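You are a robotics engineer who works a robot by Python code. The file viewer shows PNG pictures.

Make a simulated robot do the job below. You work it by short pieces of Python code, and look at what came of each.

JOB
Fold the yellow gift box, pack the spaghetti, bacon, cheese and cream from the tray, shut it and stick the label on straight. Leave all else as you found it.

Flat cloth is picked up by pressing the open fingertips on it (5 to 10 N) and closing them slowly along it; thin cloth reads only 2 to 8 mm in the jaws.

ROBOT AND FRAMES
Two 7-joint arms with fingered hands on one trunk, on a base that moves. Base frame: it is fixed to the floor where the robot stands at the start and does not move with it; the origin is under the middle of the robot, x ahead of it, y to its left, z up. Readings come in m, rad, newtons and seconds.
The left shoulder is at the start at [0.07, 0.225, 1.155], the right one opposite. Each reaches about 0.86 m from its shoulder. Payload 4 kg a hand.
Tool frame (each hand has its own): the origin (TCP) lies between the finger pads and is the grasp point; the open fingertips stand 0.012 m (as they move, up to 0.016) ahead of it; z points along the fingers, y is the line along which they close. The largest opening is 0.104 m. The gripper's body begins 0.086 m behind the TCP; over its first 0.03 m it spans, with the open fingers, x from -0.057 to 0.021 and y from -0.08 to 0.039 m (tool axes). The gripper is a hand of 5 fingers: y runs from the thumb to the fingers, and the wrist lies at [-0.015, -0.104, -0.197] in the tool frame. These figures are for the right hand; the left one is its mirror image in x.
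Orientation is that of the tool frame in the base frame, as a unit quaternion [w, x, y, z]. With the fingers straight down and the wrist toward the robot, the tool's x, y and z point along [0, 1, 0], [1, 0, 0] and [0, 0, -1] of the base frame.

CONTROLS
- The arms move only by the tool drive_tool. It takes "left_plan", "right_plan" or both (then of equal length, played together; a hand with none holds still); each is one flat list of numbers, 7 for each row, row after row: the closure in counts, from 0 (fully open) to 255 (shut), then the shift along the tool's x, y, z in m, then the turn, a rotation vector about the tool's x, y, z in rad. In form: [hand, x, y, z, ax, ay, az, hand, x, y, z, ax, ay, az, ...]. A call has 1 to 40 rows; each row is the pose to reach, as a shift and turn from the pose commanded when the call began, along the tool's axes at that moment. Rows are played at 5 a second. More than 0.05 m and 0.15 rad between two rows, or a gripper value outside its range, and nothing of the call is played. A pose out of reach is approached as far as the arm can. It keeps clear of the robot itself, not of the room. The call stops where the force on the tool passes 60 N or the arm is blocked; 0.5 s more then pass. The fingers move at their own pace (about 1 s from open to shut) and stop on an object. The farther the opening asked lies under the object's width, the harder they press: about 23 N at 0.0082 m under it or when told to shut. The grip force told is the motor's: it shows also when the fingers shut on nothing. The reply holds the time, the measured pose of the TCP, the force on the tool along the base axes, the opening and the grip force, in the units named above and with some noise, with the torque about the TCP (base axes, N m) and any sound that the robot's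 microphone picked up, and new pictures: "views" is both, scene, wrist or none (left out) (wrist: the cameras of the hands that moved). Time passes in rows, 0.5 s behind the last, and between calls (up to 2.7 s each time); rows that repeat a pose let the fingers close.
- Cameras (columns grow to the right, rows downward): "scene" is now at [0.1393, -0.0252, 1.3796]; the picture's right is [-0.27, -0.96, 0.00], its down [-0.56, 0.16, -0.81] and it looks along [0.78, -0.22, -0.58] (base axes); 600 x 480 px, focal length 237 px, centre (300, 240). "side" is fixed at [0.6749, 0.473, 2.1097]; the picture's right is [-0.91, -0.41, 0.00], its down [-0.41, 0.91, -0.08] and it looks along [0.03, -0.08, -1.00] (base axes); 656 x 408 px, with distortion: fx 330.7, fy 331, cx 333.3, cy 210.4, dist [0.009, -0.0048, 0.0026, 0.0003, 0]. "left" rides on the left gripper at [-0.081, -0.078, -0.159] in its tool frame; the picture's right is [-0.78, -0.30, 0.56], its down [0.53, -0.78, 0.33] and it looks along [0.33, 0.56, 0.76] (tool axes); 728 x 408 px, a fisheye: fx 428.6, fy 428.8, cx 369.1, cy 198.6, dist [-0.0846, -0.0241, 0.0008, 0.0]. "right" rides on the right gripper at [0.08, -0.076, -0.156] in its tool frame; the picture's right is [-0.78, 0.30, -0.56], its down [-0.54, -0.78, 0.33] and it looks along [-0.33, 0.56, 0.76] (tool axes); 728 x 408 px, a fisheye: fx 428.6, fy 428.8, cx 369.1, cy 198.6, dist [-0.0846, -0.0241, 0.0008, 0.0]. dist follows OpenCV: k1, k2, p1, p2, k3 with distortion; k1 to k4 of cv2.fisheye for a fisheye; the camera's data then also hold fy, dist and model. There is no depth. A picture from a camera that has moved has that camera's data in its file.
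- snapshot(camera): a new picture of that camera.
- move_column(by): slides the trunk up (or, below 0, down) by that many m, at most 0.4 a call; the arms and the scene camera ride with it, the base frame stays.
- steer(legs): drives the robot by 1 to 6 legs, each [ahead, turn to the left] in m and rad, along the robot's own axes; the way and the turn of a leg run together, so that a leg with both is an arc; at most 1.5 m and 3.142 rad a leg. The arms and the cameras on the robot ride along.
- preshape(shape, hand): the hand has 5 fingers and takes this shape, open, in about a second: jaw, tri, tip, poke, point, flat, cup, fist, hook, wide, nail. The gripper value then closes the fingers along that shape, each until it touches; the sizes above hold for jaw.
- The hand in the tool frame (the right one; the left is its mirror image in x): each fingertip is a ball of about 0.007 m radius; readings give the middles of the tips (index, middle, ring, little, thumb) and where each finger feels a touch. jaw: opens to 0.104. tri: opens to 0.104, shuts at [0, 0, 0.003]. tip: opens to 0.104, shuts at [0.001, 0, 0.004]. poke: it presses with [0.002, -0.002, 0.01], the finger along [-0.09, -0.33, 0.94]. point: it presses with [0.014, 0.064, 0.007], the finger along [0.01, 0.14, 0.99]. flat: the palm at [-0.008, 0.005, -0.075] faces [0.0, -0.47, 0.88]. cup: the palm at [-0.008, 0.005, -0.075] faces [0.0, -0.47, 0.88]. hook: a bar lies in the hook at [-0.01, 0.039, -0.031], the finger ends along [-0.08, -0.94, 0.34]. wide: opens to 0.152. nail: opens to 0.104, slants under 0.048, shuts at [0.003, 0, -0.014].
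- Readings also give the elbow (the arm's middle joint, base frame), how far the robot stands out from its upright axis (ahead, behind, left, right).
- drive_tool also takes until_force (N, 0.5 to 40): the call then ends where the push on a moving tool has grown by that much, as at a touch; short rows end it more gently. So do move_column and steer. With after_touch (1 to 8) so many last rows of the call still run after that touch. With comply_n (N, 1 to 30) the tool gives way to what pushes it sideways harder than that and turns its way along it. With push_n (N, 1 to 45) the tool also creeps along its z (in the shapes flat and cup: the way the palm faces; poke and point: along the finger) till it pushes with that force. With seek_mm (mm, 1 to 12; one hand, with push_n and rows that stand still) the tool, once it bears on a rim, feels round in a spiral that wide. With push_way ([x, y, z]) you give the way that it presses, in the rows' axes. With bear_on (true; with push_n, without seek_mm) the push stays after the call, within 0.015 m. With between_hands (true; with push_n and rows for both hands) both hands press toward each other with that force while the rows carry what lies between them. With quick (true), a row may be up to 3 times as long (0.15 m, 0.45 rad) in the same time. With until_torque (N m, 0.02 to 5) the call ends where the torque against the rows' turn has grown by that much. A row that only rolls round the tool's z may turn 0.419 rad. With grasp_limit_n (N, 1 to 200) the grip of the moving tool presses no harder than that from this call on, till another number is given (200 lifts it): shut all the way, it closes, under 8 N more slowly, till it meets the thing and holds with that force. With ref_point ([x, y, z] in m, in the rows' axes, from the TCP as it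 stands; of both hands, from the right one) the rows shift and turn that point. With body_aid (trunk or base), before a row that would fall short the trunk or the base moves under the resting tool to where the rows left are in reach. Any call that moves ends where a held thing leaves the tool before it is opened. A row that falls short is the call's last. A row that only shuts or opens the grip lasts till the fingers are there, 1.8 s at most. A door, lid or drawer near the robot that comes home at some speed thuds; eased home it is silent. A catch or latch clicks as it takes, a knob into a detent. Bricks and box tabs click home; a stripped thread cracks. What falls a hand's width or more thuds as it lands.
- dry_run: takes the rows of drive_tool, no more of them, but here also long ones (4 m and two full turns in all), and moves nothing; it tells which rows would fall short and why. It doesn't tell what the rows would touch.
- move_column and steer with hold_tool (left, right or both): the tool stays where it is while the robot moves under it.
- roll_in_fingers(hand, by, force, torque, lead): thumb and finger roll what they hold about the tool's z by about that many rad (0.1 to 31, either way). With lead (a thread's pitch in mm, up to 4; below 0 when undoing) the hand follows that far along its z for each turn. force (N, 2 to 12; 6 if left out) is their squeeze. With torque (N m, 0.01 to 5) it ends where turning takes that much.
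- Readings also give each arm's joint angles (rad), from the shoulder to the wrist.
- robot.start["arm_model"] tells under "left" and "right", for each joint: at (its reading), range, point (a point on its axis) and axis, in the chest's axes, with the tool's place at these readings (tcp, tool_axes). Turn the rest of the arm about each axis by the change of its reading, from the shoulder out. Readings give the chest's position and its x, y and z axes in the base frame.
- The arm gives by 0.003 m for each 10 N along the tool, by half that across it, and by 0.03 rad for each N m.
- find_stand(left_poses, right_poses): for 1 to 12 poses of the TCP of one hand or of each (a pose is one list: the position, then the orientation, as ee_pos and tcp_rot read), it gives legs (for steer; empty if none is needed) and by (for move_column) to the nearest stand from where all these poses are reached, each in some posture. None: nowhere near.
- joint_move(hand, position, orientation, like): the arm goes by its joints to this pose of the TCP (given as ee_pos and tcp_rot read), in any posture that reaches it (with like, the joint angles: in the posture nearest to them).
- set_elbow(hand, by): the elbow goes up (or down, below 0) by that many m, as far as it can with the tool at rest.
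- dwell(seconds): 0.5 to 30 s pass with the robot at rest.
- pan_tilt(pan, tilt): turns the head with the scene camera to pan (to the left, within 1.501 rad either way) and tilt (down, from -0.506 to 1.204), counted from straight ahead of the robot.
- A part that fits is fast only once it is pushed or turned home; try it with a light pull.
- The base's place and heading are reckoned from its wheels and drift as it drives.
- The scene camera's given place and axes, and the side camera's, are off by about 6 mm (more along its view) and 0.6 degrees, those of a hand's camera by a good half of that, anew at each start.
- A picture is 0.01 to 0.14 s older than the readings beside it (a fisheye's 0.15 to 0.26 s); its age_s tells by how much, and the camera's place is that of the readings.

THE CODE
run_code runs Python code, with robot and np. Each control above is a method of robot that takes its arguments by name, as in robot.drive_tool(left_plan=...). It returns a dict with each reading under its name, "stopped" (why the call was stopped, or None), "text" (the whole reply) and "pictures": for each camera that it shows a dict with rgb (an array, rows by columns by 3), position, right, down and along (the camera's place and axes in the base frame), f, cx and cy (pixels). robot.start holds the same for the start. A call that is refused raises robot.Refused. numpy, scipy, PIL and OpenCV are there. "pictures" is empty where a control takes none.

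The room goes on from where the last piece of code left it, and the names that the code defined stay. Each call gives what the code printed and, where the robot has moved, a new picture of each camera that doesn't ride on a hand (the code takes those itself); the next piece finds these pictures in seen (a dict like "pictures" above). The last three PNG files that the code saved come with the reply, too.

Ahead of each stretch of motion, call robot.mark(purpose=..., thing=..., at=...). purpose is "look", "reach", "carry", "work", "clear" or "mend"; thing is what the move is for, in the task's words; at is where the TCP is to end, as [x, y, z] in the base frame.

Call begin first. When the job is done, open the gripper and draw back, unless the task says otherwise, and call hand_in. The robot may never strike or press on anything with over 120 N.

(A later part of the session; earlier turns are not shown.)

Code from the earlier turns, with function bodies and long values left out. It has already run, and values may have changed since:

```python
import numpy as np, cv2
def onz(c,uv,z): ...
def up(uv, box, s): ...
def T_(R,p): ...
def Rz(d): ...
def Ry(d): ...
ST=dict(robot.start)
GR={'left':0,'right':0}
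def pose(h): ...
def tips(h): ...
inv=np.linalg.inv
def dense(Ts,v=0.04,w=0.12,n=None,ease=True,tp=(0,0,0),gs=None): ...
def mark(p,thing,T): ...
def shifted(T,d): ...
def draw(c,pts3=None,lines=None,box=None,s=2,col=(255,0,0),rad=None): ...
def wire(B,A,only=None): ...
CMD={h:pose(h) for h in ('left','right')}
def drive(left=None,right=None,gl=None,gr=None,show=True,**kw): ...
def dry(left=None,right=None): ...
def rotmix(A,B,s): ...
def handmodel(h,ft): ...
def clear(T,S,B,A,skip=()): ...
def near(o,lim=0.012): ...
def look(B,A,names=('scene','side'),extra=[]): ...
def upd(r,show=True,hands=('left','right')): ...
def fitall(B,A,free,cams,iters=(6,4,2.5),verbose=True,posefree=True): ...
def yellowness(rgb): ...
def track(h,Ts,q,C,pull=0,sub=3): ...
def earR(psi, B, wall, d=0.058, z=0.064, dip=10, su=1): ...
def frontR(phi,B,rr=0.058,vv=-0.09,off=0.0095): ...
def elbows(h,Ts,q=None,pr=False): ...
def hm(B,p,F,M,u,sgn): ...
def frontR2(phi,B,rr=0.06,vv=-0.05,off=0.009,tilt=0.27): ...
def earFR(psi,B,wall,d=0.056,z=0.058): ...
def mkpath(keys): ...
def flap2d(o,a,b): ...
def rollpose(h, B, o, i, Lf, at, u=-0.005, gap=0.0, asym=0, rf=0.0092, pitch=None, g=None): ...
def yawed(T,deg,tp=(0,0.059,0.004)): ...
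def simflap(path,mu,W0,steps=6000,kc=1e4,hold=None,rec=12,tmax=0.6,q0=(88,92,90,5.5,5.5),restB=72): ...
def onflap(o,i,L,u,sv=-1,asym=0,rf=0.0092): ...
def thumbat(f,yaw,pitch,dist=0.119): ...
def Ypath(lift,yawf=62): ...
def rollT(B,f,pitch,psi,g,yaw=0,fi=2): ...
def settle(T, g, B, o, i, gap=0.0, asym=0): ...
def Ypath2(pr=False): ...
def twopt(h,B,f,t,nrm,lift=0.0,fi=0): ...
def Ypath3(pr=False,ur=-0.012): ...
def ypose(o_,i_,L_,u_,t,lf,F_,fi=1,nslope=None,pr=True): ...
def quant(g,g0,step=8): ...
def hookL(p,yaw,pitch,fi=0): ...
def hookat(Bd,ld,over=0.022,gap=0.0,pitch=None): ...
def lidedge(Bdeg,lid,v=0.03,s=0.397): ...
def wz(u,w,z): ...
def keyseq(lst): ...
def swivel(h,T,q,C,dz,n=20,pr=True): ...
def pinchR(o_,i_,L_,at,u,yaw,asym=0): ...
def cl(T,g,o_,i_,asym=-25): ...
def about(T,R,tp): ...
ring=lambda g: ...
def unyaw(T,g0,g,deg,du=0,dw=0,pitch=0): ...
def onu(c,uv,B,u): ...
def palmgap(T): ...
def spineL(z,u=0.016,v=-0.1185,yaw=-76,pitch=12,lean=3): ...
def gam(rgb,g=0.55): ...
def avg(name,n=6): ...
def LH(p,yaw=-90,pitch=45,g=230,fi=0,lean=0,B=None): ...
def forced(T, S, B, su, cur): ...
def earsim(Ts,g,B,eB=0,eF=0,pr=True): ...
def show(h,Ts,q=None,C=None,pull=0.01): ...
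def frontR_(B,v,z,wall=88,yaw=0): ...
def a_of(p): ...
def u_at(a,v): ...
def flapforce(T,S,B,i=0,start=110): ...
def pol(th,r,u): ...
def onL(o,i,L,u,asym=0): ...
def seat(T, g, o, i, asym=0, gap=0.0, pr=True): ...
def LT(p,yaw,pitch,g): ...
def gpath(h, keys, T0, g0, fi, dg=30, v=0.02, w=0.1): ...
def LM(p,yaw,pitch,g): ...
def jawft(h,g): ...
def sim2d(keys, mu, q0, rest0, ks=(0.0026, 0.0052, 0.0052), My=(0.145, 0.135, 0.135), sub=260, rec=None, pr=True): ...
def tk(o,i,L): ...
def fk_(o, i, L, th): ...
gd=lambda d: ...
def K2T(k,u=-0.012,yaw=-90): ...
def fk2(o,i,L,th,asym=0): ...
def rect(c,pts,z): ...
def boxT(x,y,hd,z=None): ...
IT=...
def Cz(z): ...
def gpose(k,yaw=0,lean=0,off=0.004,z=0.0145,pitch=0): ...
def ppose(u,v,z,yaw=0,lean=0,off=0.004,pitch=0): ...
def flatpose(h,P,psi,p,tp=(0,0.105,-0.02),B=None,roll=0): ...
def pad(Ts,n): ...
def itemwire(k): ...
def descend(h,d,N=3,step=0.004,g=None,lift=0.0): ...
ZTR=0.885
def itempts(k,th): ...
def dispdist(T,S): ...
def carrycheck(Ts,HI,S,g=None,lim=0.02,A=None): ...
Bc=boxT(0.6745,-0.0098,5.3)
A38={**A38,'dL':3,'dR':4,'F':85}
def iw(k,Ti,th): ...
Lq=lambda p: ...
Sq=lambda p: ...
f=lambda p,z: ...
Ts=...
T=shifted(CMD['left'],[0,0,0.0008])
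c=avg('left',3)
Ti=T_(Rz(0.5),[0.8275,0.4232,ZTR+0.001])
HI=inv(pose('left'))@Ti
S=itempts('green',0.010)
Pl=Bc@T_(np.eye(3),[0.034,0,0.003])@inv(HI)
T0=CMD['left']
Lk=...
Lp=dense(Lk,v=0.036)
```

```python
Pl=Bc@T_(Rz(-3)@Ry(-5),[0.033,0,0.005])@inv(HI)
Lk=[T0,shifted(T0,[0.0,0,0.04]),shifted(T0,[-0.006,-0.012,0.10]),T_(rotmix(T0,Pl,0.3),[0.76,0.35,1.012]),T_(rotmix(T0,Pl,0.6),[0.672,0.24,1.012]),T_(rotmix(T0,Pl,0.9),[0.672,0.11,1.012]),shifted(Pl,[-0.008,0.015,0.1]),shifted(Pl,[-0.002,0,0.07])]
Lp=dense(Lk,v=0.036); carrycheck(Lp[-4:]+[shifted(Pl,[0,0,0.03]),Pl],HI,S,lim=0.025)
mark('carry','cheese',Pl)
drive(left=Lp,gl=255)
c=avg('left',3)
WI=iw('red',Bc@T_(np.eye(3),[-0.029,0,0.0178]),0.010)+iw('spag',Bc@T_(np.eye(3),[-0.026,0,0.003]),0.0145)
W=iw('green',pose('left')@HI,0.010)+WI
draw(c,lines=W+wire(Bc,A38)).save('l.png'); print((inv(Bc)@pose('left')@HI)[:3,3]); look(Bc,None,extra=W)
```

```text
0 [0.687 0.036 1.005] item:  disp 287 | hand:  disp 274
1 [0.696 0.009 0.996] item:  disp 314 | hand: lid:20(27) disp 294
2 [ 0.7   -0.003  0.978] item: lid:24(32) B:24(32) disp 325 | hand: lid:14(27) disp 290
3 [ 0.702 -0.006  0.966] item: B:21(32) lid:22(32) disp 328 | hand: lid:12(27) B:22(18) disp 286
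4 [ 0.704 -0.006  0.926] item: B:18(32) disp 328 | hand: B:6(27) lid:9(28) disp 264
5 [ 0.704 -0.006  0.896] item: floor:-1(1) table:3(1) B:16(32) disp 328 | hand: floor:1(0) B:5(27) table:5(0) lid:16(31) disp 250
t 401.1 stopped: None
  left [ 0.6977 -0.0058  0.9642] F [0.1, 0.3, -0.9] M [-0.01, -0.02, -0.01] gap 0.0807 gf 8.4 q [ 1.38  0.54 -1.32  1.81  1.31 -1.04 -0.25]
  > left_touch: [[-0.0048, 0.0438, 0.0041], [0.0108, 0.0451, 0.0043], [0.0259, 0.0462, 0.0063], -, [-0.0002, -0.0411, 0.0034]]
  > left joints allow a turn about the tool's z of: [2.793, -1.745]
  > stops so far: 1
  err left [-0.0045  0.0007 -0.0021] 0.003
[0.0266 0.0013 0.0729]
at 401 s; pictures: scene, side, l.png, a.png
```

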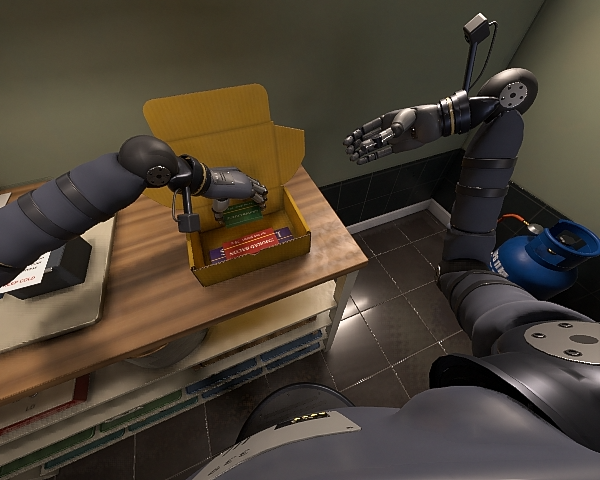

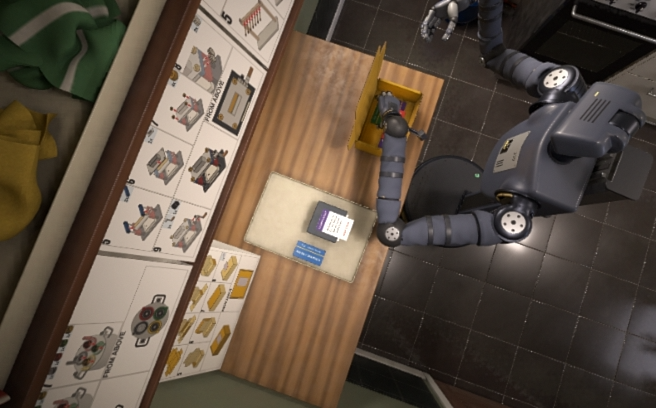

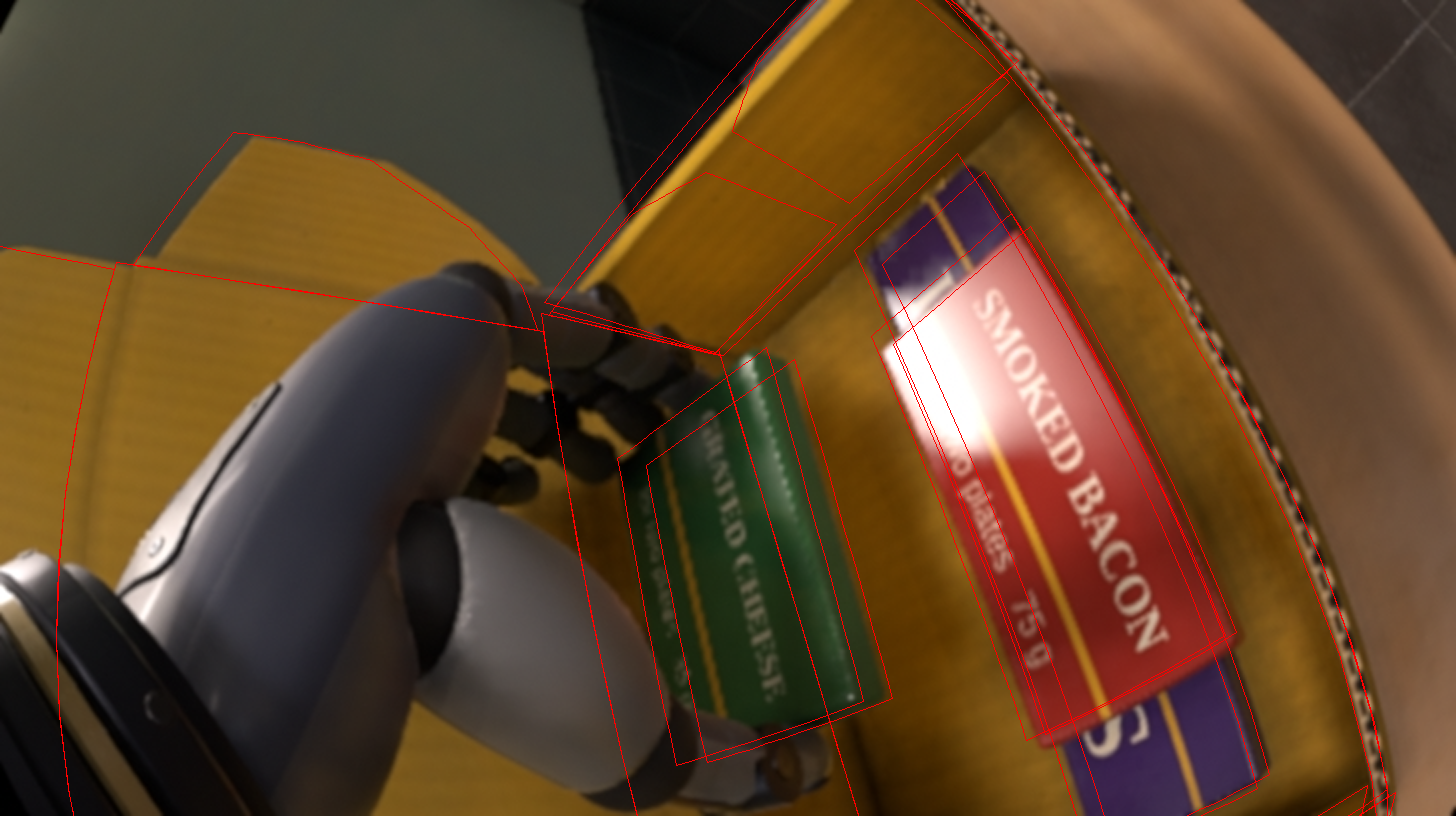

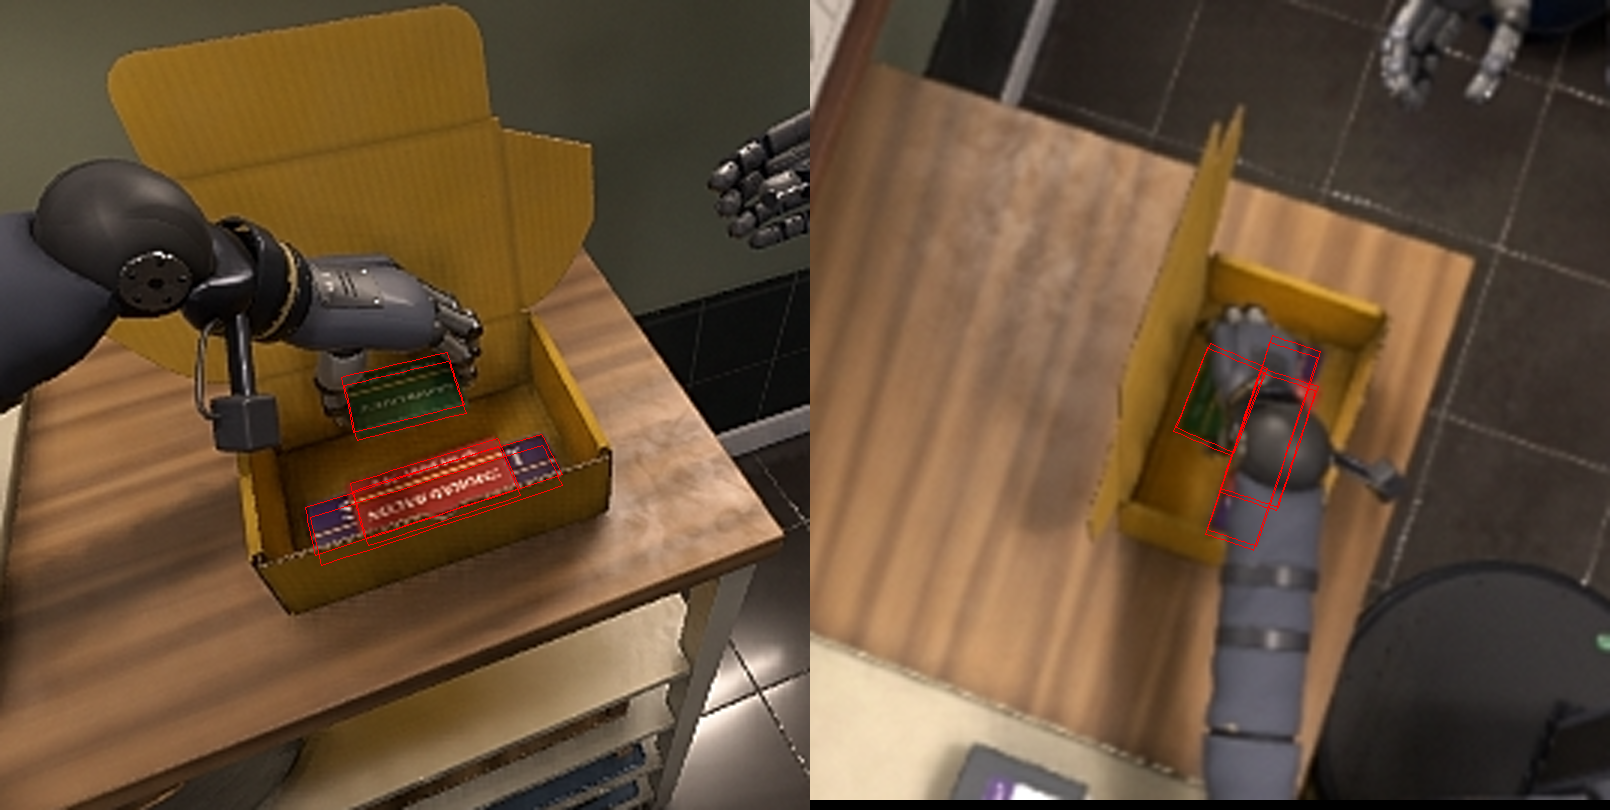

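```python
T0=CMD['left']
drive(left=dense([T0,shifted(T0,[0.003,0,-0.03]),shifted(T0,[0.003,0,-0.058])],v=0.024),gl=255)
print((inv(Bc)@pose('left')@HI)[:3,3])
r=descend('left',0.016,2.5,step=0.003)
print((inv(Bc)@pose('left')@HI)[:3,3])
c=avg('left',3); draw(c,lines=iw('green',pose('left')@HI,0.010)).save('l.png')
```

```text
t 402.4 stopped: None
  left [ 0.7032 -0.0058  0.9084] F [-0.8, 0.4, -0.3] M [-0.02, -0.01, -0.04] gap 0.0805 gf 8.1 q [ 1.29  0.53 -1.38  1.77  1.23 -0.95 -0.27]
  > left_touch: [[-0.0047, 0.0442, 0.0036], [0.0111, 0.0444, 0.004], -, -, [0.001, -0.0405, 0.0024]]
  > left joints allow a turn about the tool's z of: [2.793, -1.92]
  > stops so far: 1
  err left [-0.002   0.0007  0.0001] 0.004
[0.0321 0.0007 0.0171]
t 404.2 stopped: stopped in row 6 (left hand): the force on the tool changed by as much as was asked; the commanded pose now lies on the row's line, as far along as the tool got
  left [ 0.7037 -0.0054  0.8959] F [0.6, -0.3, 0.1] M [0.06, 0.02, 0.0] gap 0.0799 gf 8.0 q [ 1.27  0.53 -1.39  1.76  1.22 -0.93 -0.28]
  > left_touch: [[-0.0056, 0.0439, 0.0038], [0.0125, 0.0449, 0.0034], [0.0254, 0.0462, 0.0073], -, [-0.0001, -0.0427, 0.0041]]
  > left joints allow a turn about the tool's z of: [2.793, -1.92]
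  > stops so far: 1
  > stopped in row 6 (left hand): the force on the tool changed by as much as was asked; the commanded pose now lies on the row's line, as far along as the tool got
[0.0327 0.0011 0.0046]
at 404 s; pictures: scene, side, l.png
```

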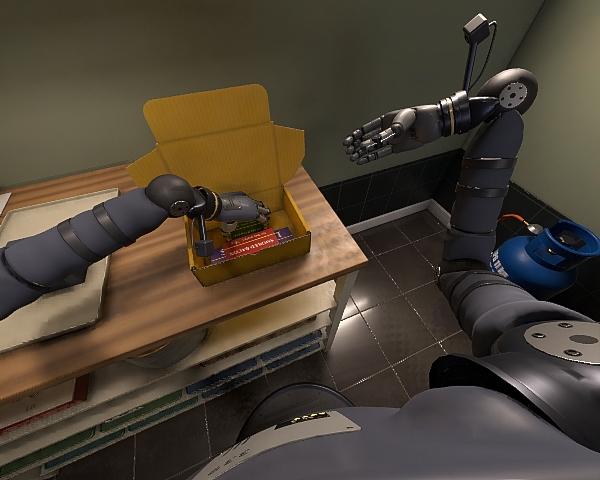

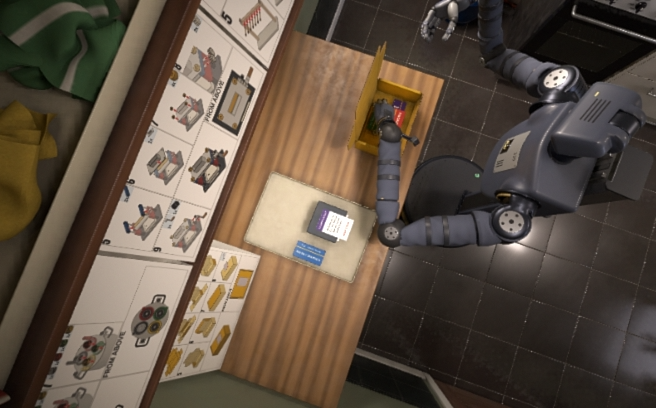

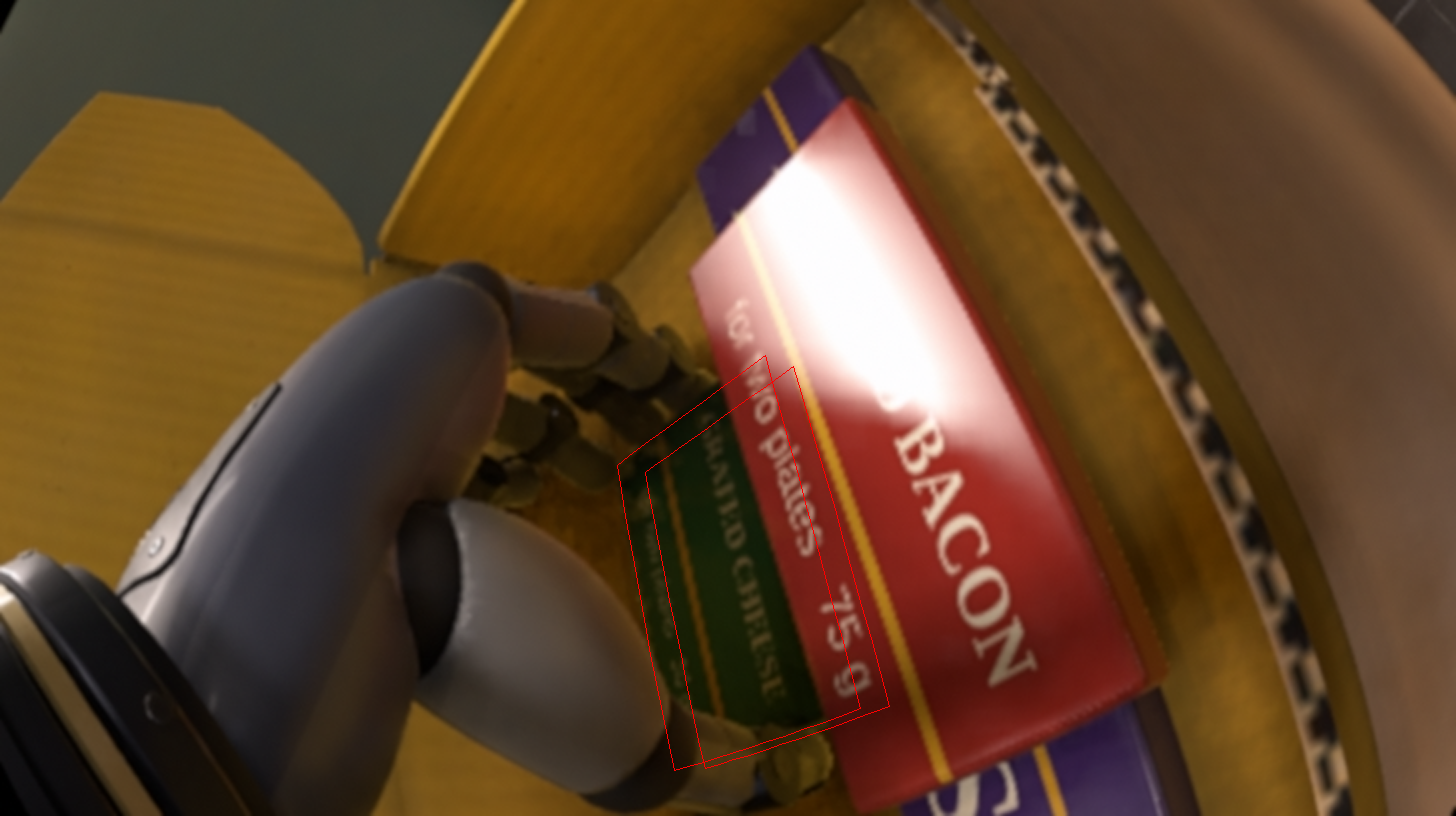

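```python
mark('clear','cheese',CMD['left'])
r=robot.preshape(shape='wide',hand='left'); upd(r,True,['left']); GR['left']=0
WIDEo=np.array(ST['left_fingertips']); print(WIDEo)
Hm=handmodel('left',WIDEo); print(near(clear(pose('left'),Hm,Bc,A38),0.03))
Gk=gpose('blue',3,9,off=0.003,z=0.0115,pitch=0.5)
T0=CMD['left']
Lk=[T0,shifted(T0,[-0.001,0,0.04]),shifted(T0,[-0.012,0.006,0.092]),T_(rotmix(T0,Gk,0.12),[0.665,0.10,1.015]),T_(rotmix(T0,Gk,0.4),[0.655,0.26,1.02]),T_(rotmix(T0,Gk,0.8),[0.70,0.44,1.02]),shifted(Gk,[-0.002,-0.008,0.1]),shifted(Gk,[0,0,0.06])]
Lp2=dense(Lk,v=0.042)
for T in Lp2+[Gk]: print(T[:3,3].round(3),near(clear(T,Hm,Bc,A38),0.025),'disp %.0f'%(dispdist(T,Hm)*1000))
dry(left=Lp2+[Gk])
```

```text
t 405.1 stopped: None
  left [ 0.7037 -0.0054  0.8956] F [-0.7, -0.3, -0.2] M [0.03, 0.0, -0.02] gap 0.1482 gf 0.1 q [ 1.27  0.53 -1.39  1.76  1.22 -0.93 -0.28]
  > stops so far: 1
[[-0.0068  0.0811 -0.0145]
 [ 0.0106  0.0797 -0.0115]
 [ 0.0267  0.0795 -0.0138]
 [ 0.045   0.0715 -0.0306]
 [-0.002  -0.083  -0.0126]]
B:7(27) lid:13(29) floor:14(36) table:17(36) iL:25(36) eBL:29(36) iR:30(0)
[ 0.703 -0.005  0.914] B:8(27) lid:8(27) disp 258
[ 0.702 -0.005  0.948] lid:13(27) B:23(18) disp 275
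[0.692 0.    0.987]  disp 276
[0.682 0.023 1.002]  disp 258
[0.67  0.067 1.011]  disp 220
[0.664 0.109 1.016]  disp 186
[0.66  0.149 1.017]  disp 158
[0.657 0.189 1.019] dL:19(27) disp 134
[0.656 0.229 1.02 ] dL:16(18) disp 110
[0.655 0.266 1.02 ]  disp 91
[0.659 0.301 1.02 ]  disp 79
[0.666 0.334 1.02 ]  disp 72
[0.676 0.366 1.02 ]  disp 69
[0.687 0.398 1.02 ]  disp 65
[0.698 0.432 1.02 ]  disp 63
[0.709 0.472 1.018]  disp 62
[0.722 0.515 1.009]  disp 65
[0.73  0.541 0.995]  disp 61
[0.732 0.548 0.97 ]  disp 53
[0.732 0.549 0.956]  disp 48
[0.732 0.549 0.896] table:20(36) disp 28
dry: every row is in reach
left fingertips at the last pose, as now bent (base frame): [[0.813, 0.549, 0.908], [0.811, 0.566, 0.908], [0.809, 0.582, 0.913], [0.799, 0.596, 0.934], [0.65, 0.536, 0.907]]
at 405 s; pictures: scene, side
```

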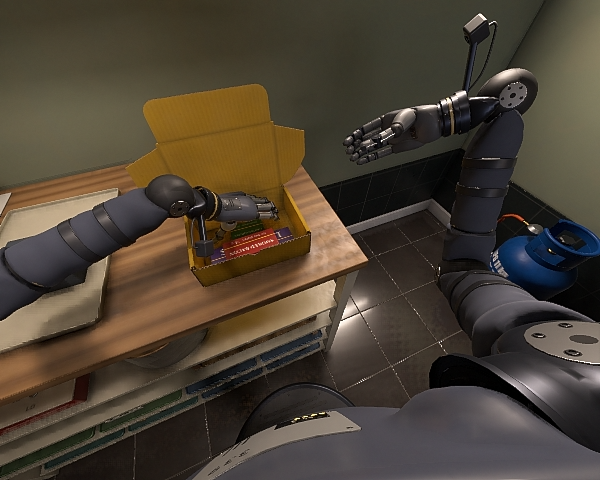

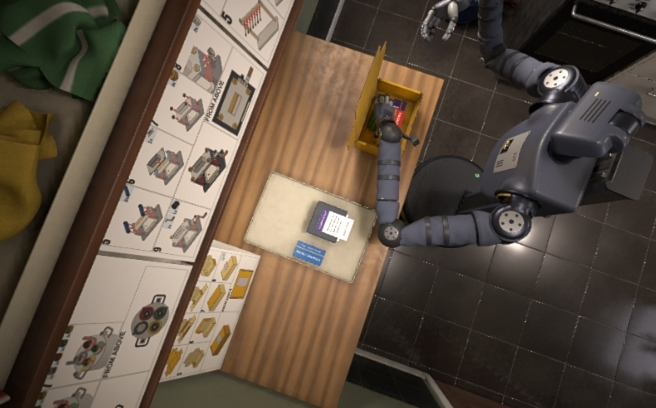

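```python
Gk=gpose('blue',3.5,11.5,off=0.004,z=0.0115,pitch=0.5)
Lk=[T0,shifted(T0,[-0.001,0,0.04]),shifted(T0,[-0.012,0.006,0.092]),T_(rotmix(T0,Gk,0.12),[0.66,0.10,1.01]),T_(rotmix(T0,Gk,0.4),[0.645,0.26,1.012]),T_(rotmix(T0,Gk,0.8),[0.695,0.44,1.012]),shifted(Gk,[-0.002,-0.008,0.095]),shifted(Gk,[0,0,0.045])]
Lp2=dense(Lk,v=0.042)
gs=quant(list(np.interp(np.arange(len(Lp2)),[0,6,15],[0,0,56])),0)
print(min(dispdist(T,Hm) for T in Lp2),[near(clear(T,Hm,Bc,A38),0.02) for T in Lp2[:10]])
mark('reach','cream',Gk)
drive(left=Lp2,gl=gs)
print(np.array(ST['left_fingertips'])); print(tips('left'))
c=avg('left',3); draw(c,pts3=tips('left'),rad=0.007,lines=itemwire('blue')).save('l.png'); look(Bc,A38)
```

```text
0.03940434929040095 ['B:8(27) lid:8(27)', 'lid:13(27)', '', '', '', '', '', '', '', '']
t 409.6 stopped: None
  left [0.7351 0.5461 0.9389] F [-0.5, -0.3, 0.3] M [0.05, -0.04, 0.04] gap 0.1194 gf 0.1 q [ 1.23  1.34 -1.2   1.52  1.12 -1.02  0.31]
  > left joints allow a turn about the tool's z of: [1.571, -2.618]
  > stops so far: 1
  err left [ 0.003  -0.002  -0.0018] 0.007
[[-0.0058  0.0663 -0.0015]
 [ 0.0108  0.0657  0.0002]
 [ 0.0276  0.0665 -0.0045]
 [ 0.0428  0.0636 -0.0238]
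 [ 0.0006 -0.0659 -0.0028]]
[[0.8017 0.5473 0.9398]
 [0.7992 0.5638 0.9413]
 [0.7983 0.5794 0.9492]
 [0.794  0.5901 0.9711]
 [0.6696 0.539  0.9412]]
at 410 s; pictures: scene, side, l.png, a.png
```

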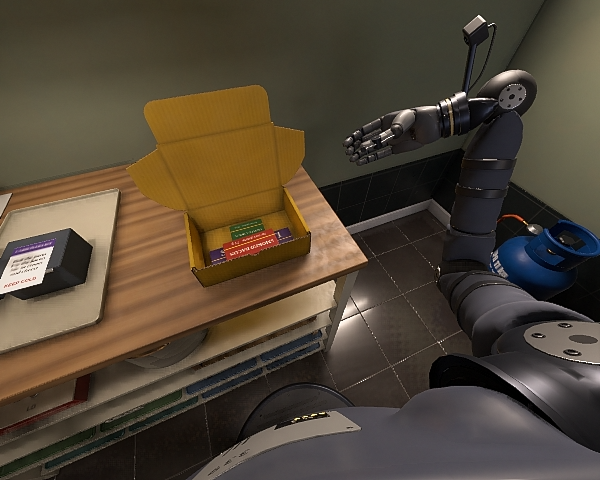

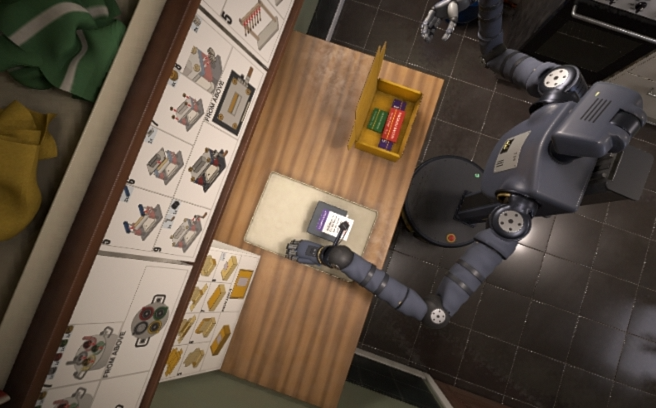

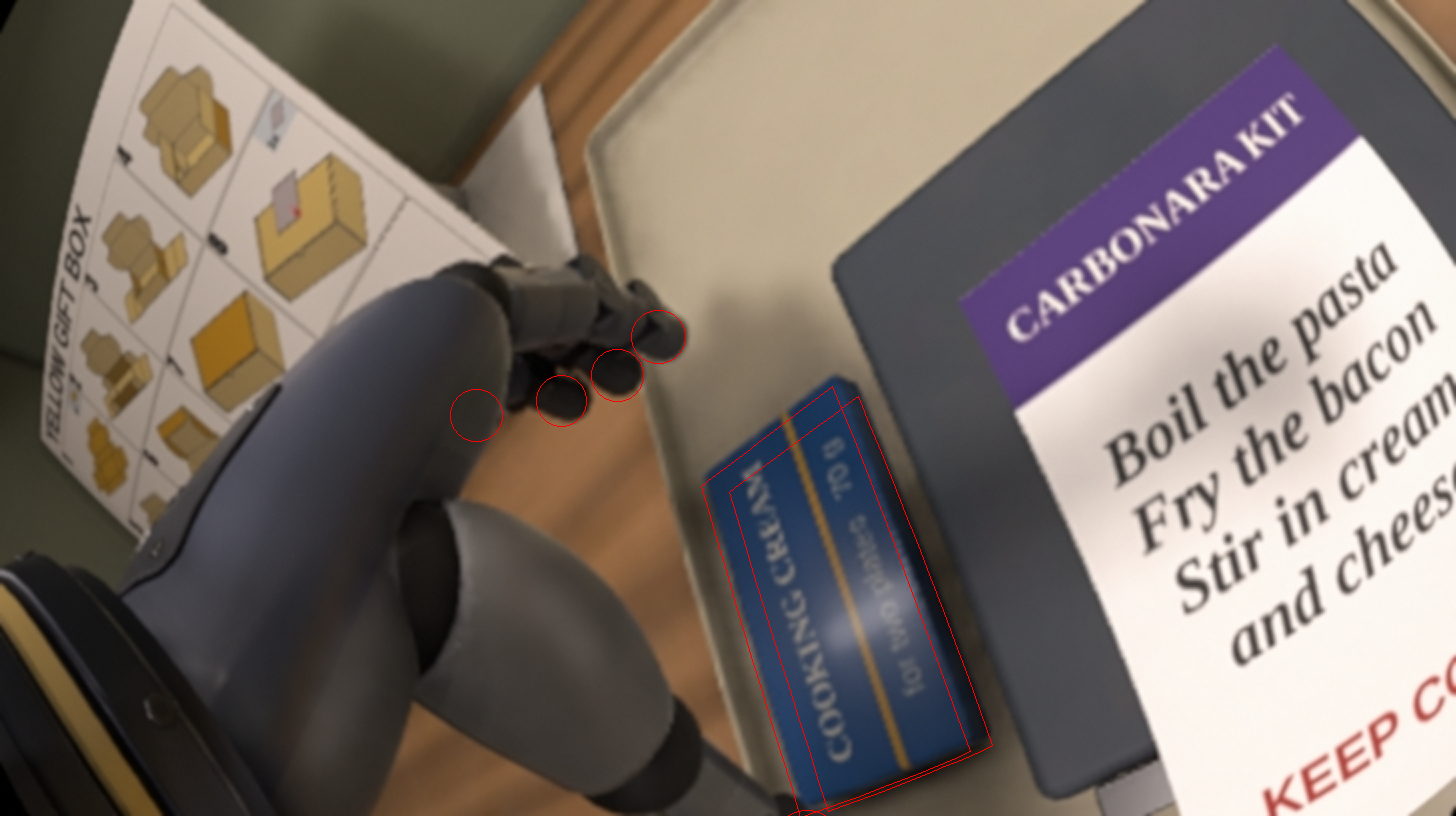

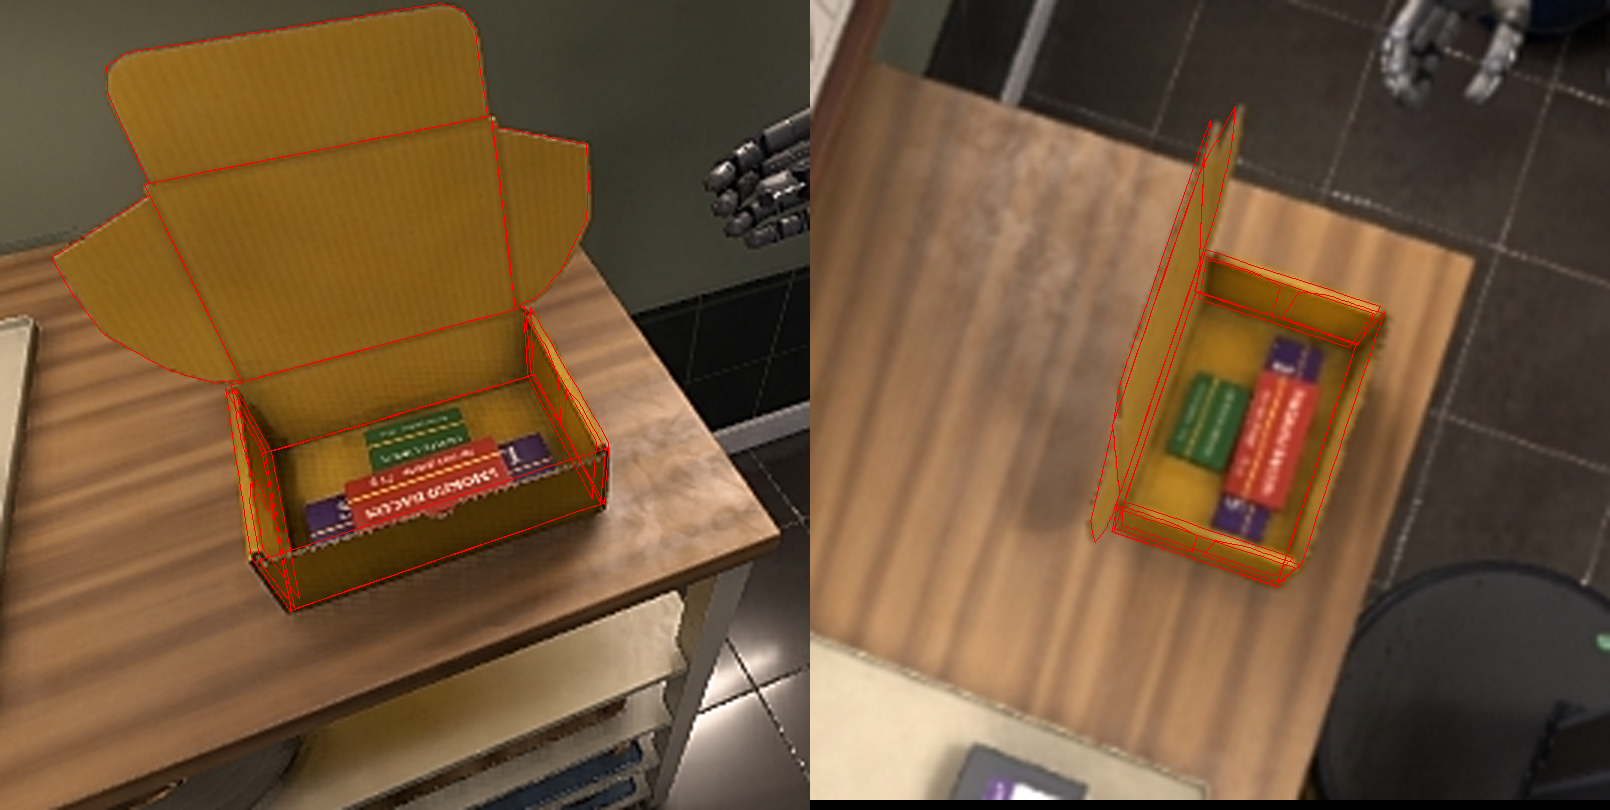

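```python
CLK=avg('left',6)
f=lambda p,z:onz(CLK,up(p,(0,0),2),z).round(4)
print([f(p,0.897) for p in ((705,474),(837,374),(968,748),(805,808))])
T0=CMD['left']; T1=shifted(T0,[-0.002,0.004,-0.034])
drive(left=dense([T0,shifted(T0,[-0.0015,0.003,-0.018]),T1],v=0.02),gl=56)
r=descend('left',0.019,2.5,step=0.0035); print(tips('left'))
c=avg('left',3); draw(c,pts3=tips('left'),rad=0.007,lines=itemwire('blue')).save('l.png')
```

```text
[array([0.786 , 0.5799, 0.897 ]), array([0.7886, 0.5249, 0.897 ]), array([0.6813, 0.522 , 0.897 ]), array([0.6795, 0.5743, 0.897 ])]
t 410.8 stopped: None
  left [0.7308 0.5516 0.9059] F [0.4, 0.0, 0.0] M [-0.02, 0.02, 0.02] gap 0.1195 gf 0.1 q [ 1.16  1.34 -1.22  1.51  1.1  -0.93  0.33]
  > left joints allow a turn about the tool's z of: [1.571, -2.618]
  > stops so far: 1
  err left [ 0.0007 -0.0005 -0.0008] 0.008
t 412.8 stopped: stopped in row 6 (left hand): the force on the tool changed by as much as was asked; the commanded pose now lies on the row's line, as far along as the tool got
  left [0.7312 0.5527 0.8898] F [-0.3, 0.1, 0.9] M [0.02, -0.03, 0.04] gap 0.1194 gf 0.1 q [ 1.13  1.34 -1.23  1.5   1.08 -0.9   0.35]
  > left_touch: [[-0.0077, 0.0642, 0.0013], -, -, -, [-0.0006, -0.0665, 0.0041]]
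  > left joints allow a turn about the tool's z of: [1.571, -2.618]
  > stops so far: 1
  > stopped in row 6 (left hand): the force on the tool changed by as much as was asked; the commanded pose now lies on the row's line, as far along as the tool got
[[0.7978 0.5539 0.8907]
 [0.7968 0.5707 0.8922]
 [0.7944 0.586  0.9001]
 [0.7901 0.5967 0.922 ]
 [0.665  0.5446 0.8921]]
at 413 s; pictures: scene, side, l.png
```

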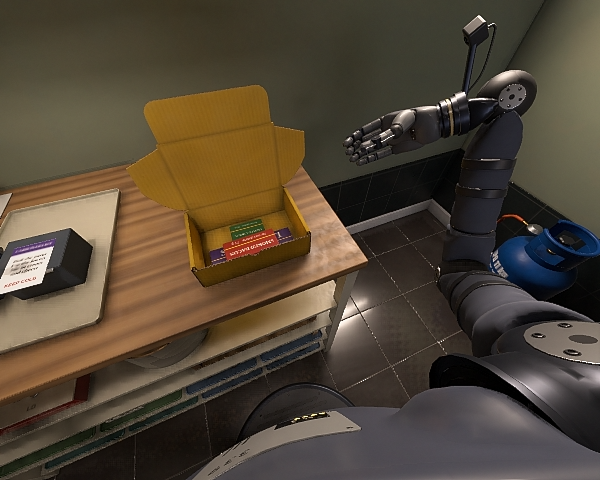

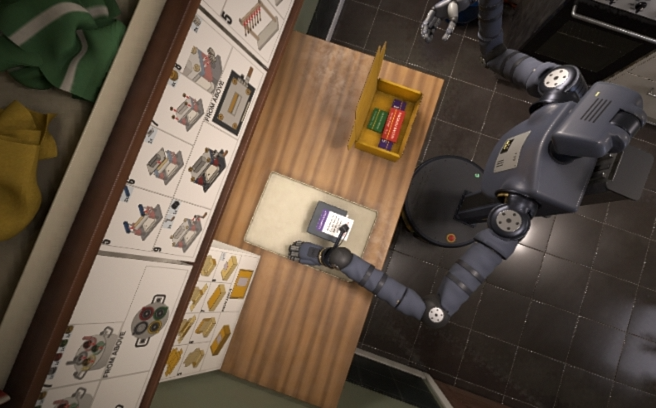

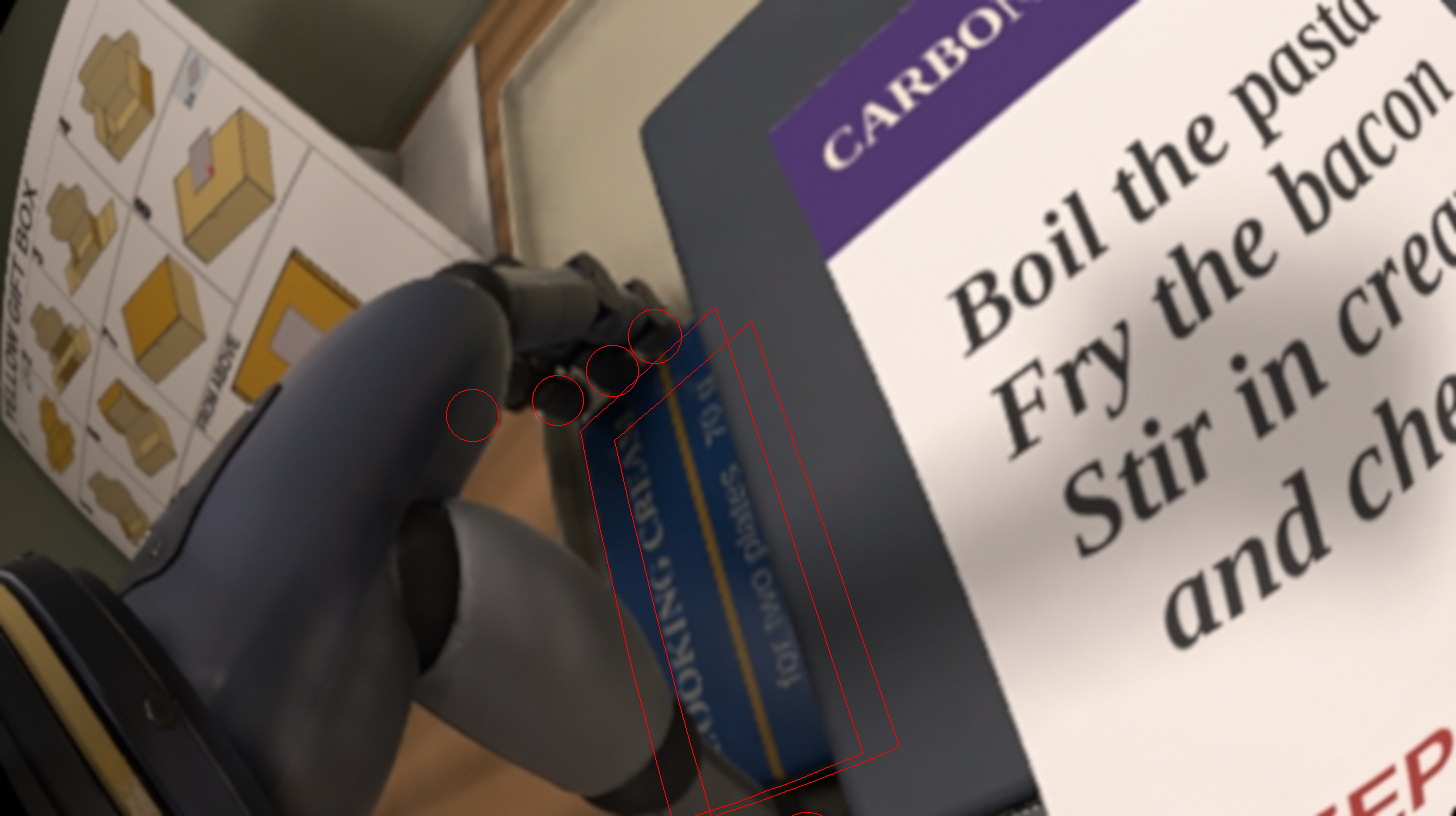

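```python
T0=CMD['left']
drive(left=[shifted(T0,[0.0005,0,0.002]),shifted(T0,[0.001,0,0.0042]),shifted(T0,[0.001,0,0.0042]),shifted(T0,[0.001,0,0.0042])],gl=[72,90,255,255],grasp_limit_n=9)
print(np.array(ST['left_fingertips'])); print(tips('left'))
```

```text
t 414.3 stopped: None
  left [0.733  0.5511 0.8929] F [-0.2, -0.6, -0.7] M [-0.03, 0.06, 0.02] gap 0.1087 gf 8.6 q [ 1.14  1.33 -1.23  1.49  1.09 -0.91  0.34]
  > left_mean force: [0.01, -0.07, -0.51]
  > left_touch: [[-0.0056, 0.0558, -0.0044], [0.0123, 0.0572, 0.0035], [0.0275, 0.0577, 0.0029], -, [-0.0009, -0.0543, -0.0031]]
  > right_mean force: [-0.04, 0.22, -0.06]
  > left joints allow a turn about the tool's z of: [1.571, -2.618]
  > stops so far: 1
  err left [ 0.0008 -0.0016 -0.0011] 0.0
[[-0.0064  0.0622  0.0016]
 [ 0.0113  0.0619  0.0034]
 [ 0.0266  0.062  -0.0008]
 [ 0.0433  0.0546 -0.0179]
 [ 0.0001 -0.0603  0.001 ]]
[[0.7955 0.5519 0.8906]
 [0.7933 0.5695 0.8922]
 [0.7918 0.5836 0.8993]
 [0.7828 0.5958 0.9193]
 [0.673  0.5448 0.8915]]
at 414 s; pictures: scene, side
```

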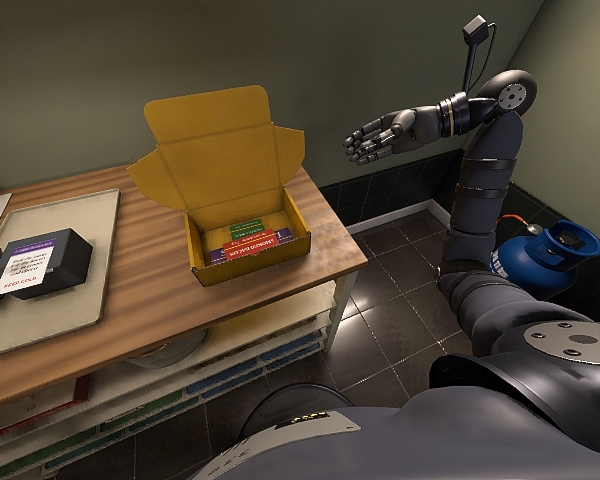

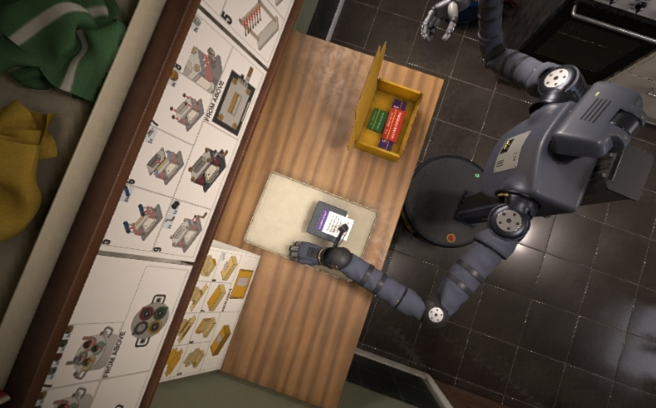

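```python
IT['blue']['lx']=0.108
Ti=T_(Rz(3.1),[0.7342,0.5508,ZTR]); HI=inv(pose('left'))@Ti; S=itempts('blue',0.012)
Pl=Bc@T_(Ry(-3)@Rz(-92),[0.034,0,0.0145])@inv(HI)
T0=CMD['left']
Lk=[T0,shifted(T0,[0,0.001,0.04]),shifted(T0,[-0.003,-0.004,0.098]),T_(rotmix(T0,Pl,0.2),[0.705,0.44,1.01]),T_(rotmix(T0,Pl,0.65),[0.65,0.26,1.012]),T_(rotmix(T0,Pl,0.93),[0.666,0.10,1.01]),shifted(Pl,[-0.008,0.015,0.09]),shifted(Pl,[-0.002,0,0.055])]
Lp=dense(Lk,v=0.036); carrycheck(Lp+[shifted(Pl,[0,0,0.03]),Pl],HI,S,lim=0.025); dry(left=Lp+[Pl])
```

```text
0 [0.732 0.553 0.909] item: table:21(0) disp 39 | hand: table:19(0) disp 34
1 [0.732 0.554 0.938] item:  disp 39 | hand:  disp 45
2 [0.731 0.551 0.978] item:  disp 39 | hand:  disp 57
3 [0.728 0.544 0.996] item:  disp 40 | hand:  disp 59
4 [0.721 0.516 1.003] item:  disp 36 | hand:  disp 40
5 [0.713 0.475 1.008] item:  disp 38 | hand:  disp 40
6 [0.705 0.438 1.01 ] item:  disp 40 | hand:  disp 40
7 [0.695 0.408 1.011] item:  disp 40 | hand:  disp 40
8 [0.684 0.38  1.011] item:  disp 41 | hand:  disp 41
9 [0.672 0.352 1.011] item:  disp 42 | hand:  disp 43
10 [0.662 0.324 1.012] item:  disp 43 | hand:  disp 49
11 [0.654 0.296 1.012] item:  disp 51 | hand:  disp 61
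12 [0.65  0.266 1.012] item:  disp 66 | hand:  disp 79
13 [0.651 0.234 1.012] item:  disp 86 | hand:  disp 100
14 [0.653 0.201 1.012] item:  disp 113 | hand:  disp 121
15 [0.656 0.166 1.011] item:  disp 145 | hand:  disp 147
16 [0.661 0.132 1.011] item:  disp 178 | hand:  disp 175
17 [0.666 0.099 1.01 ] item:  disp 212 | hand:  disp 204
18 [0.677 0.064 1.007] item:  disp 247 | hand:  disp 237
19 [0.691 0.03  1.001] item:  disp 281 | hand: lid:22(27) disp 269
20 [0.701 0.007 0.991] item:  disp 305 | hand: lid:15(27) disp 291
21 [ 0.705 -0.003  0.969] item: B:22(2) lid:22(2) disp 314 | hand: lid:10(27) B:22(18) disp 286
22 [ 0.706 -0.005  0.958] item: B:21(2) lid:22(38) disp 317 | hand: lid:8(27) B:17(18) disp 282
23 [ 0.708 -0.005  0.933] item: B:18(2) disp 317 | hand: B:3(27) lid:3(27) disp 268
24 [ 0.708 -0.005  0.903] item: floor:9(0) table:13(0) B:17(2) disp 317 | hand: B:2(27) lid:9(30) floor:9(0) table:13(0) disp 253
dry: every row is in reach
left fingertips at the last pose, as now bent (base frame): [[0.711, -0.069, 0.898], [0.728, -0.067, 0.9], [0.742, -0.065, 0.908], [0.753, -0.057, 0.928], [0.703, 0.053, 0.899]]
at 414 s; pictures: scene, side
```

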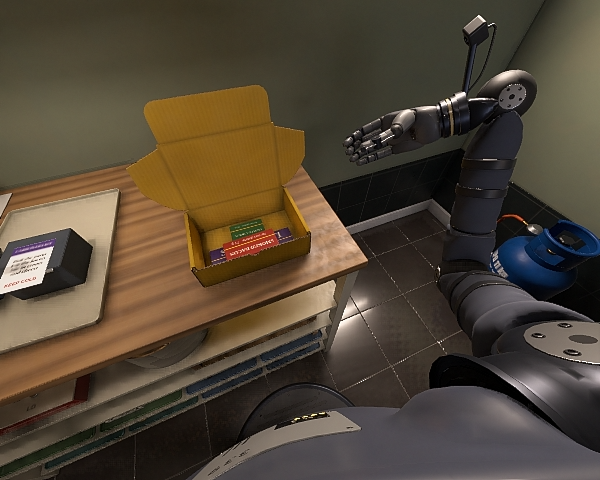

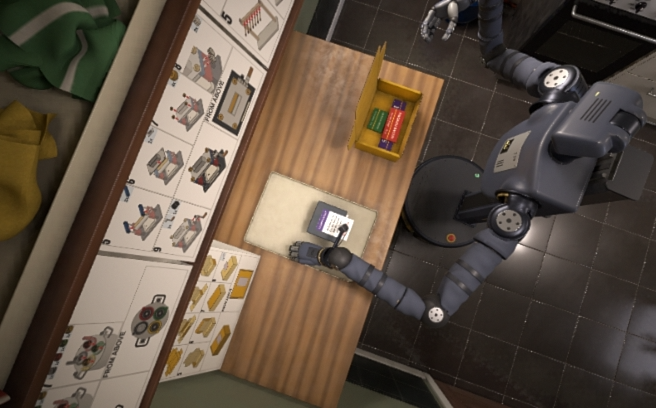

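```python
Pl=Bc@T_(Ry(-5.5)@Rz(-92),[0.032,0,0.0155])@inv(HI)
Lk=[T0,shifted(T0,[0,0.001,0.04]),shifted(T0,[-0.003,-0.004,0.098]),T_(rotmix(T0,Pl,0.2),[0.705,0.44,1.01]),T_(rotmix(T0,Pl,0.65),[0.65,0.26,1.012]),T_(rotmix(T0,Pl,0.93),[0.666,0.10,1.01]),shifted(Pl,[-0.008,0.015,0.09]),shifted(Pl,[-0.002,0,0.05])]
Lp=dense(Lk,v=0.036)
mark('carry','cream',Pl)
drive(left=Lp,gl=255)
c=avg('left',3)
W=iw('blue',pose('left')@HI,0.012)+WI
draw(c,lines=W+wire(Bc,A38)).save('l.png'); print((inv(Bc)@pose('left')@HI)[:3,3]); look(Bc,None,extra=W)
```

```text
t 419.4 stopped: None
  left [ 0.7061 -0.0069  0.9523] F [0.6, 0.6, -0.4] M [0.01, -0.04, 0.01] gap 0.1081 gf 9.1 q [ 1.32  0.5  -1.28  1.76  1.31 -1.07 -0.34]
  > left_touch: [[-0.0072, 0.0551, -0.0042], [0.011, 0.0557, 0.0028], [0.026, 0.0568, 0.0047], -, [-0.0015, -0.055, -0.0032]]
  > left joints allow a turn about the tool's z of: [2.793, -2.967]
  > stops so far: 1
  err left [ 0.0022 -0.0012 -0.0016] 0.009
[ 0.0321 -0.0012  0.0639]
at 419 s; pictures: scene, side, l.png, a.png
```

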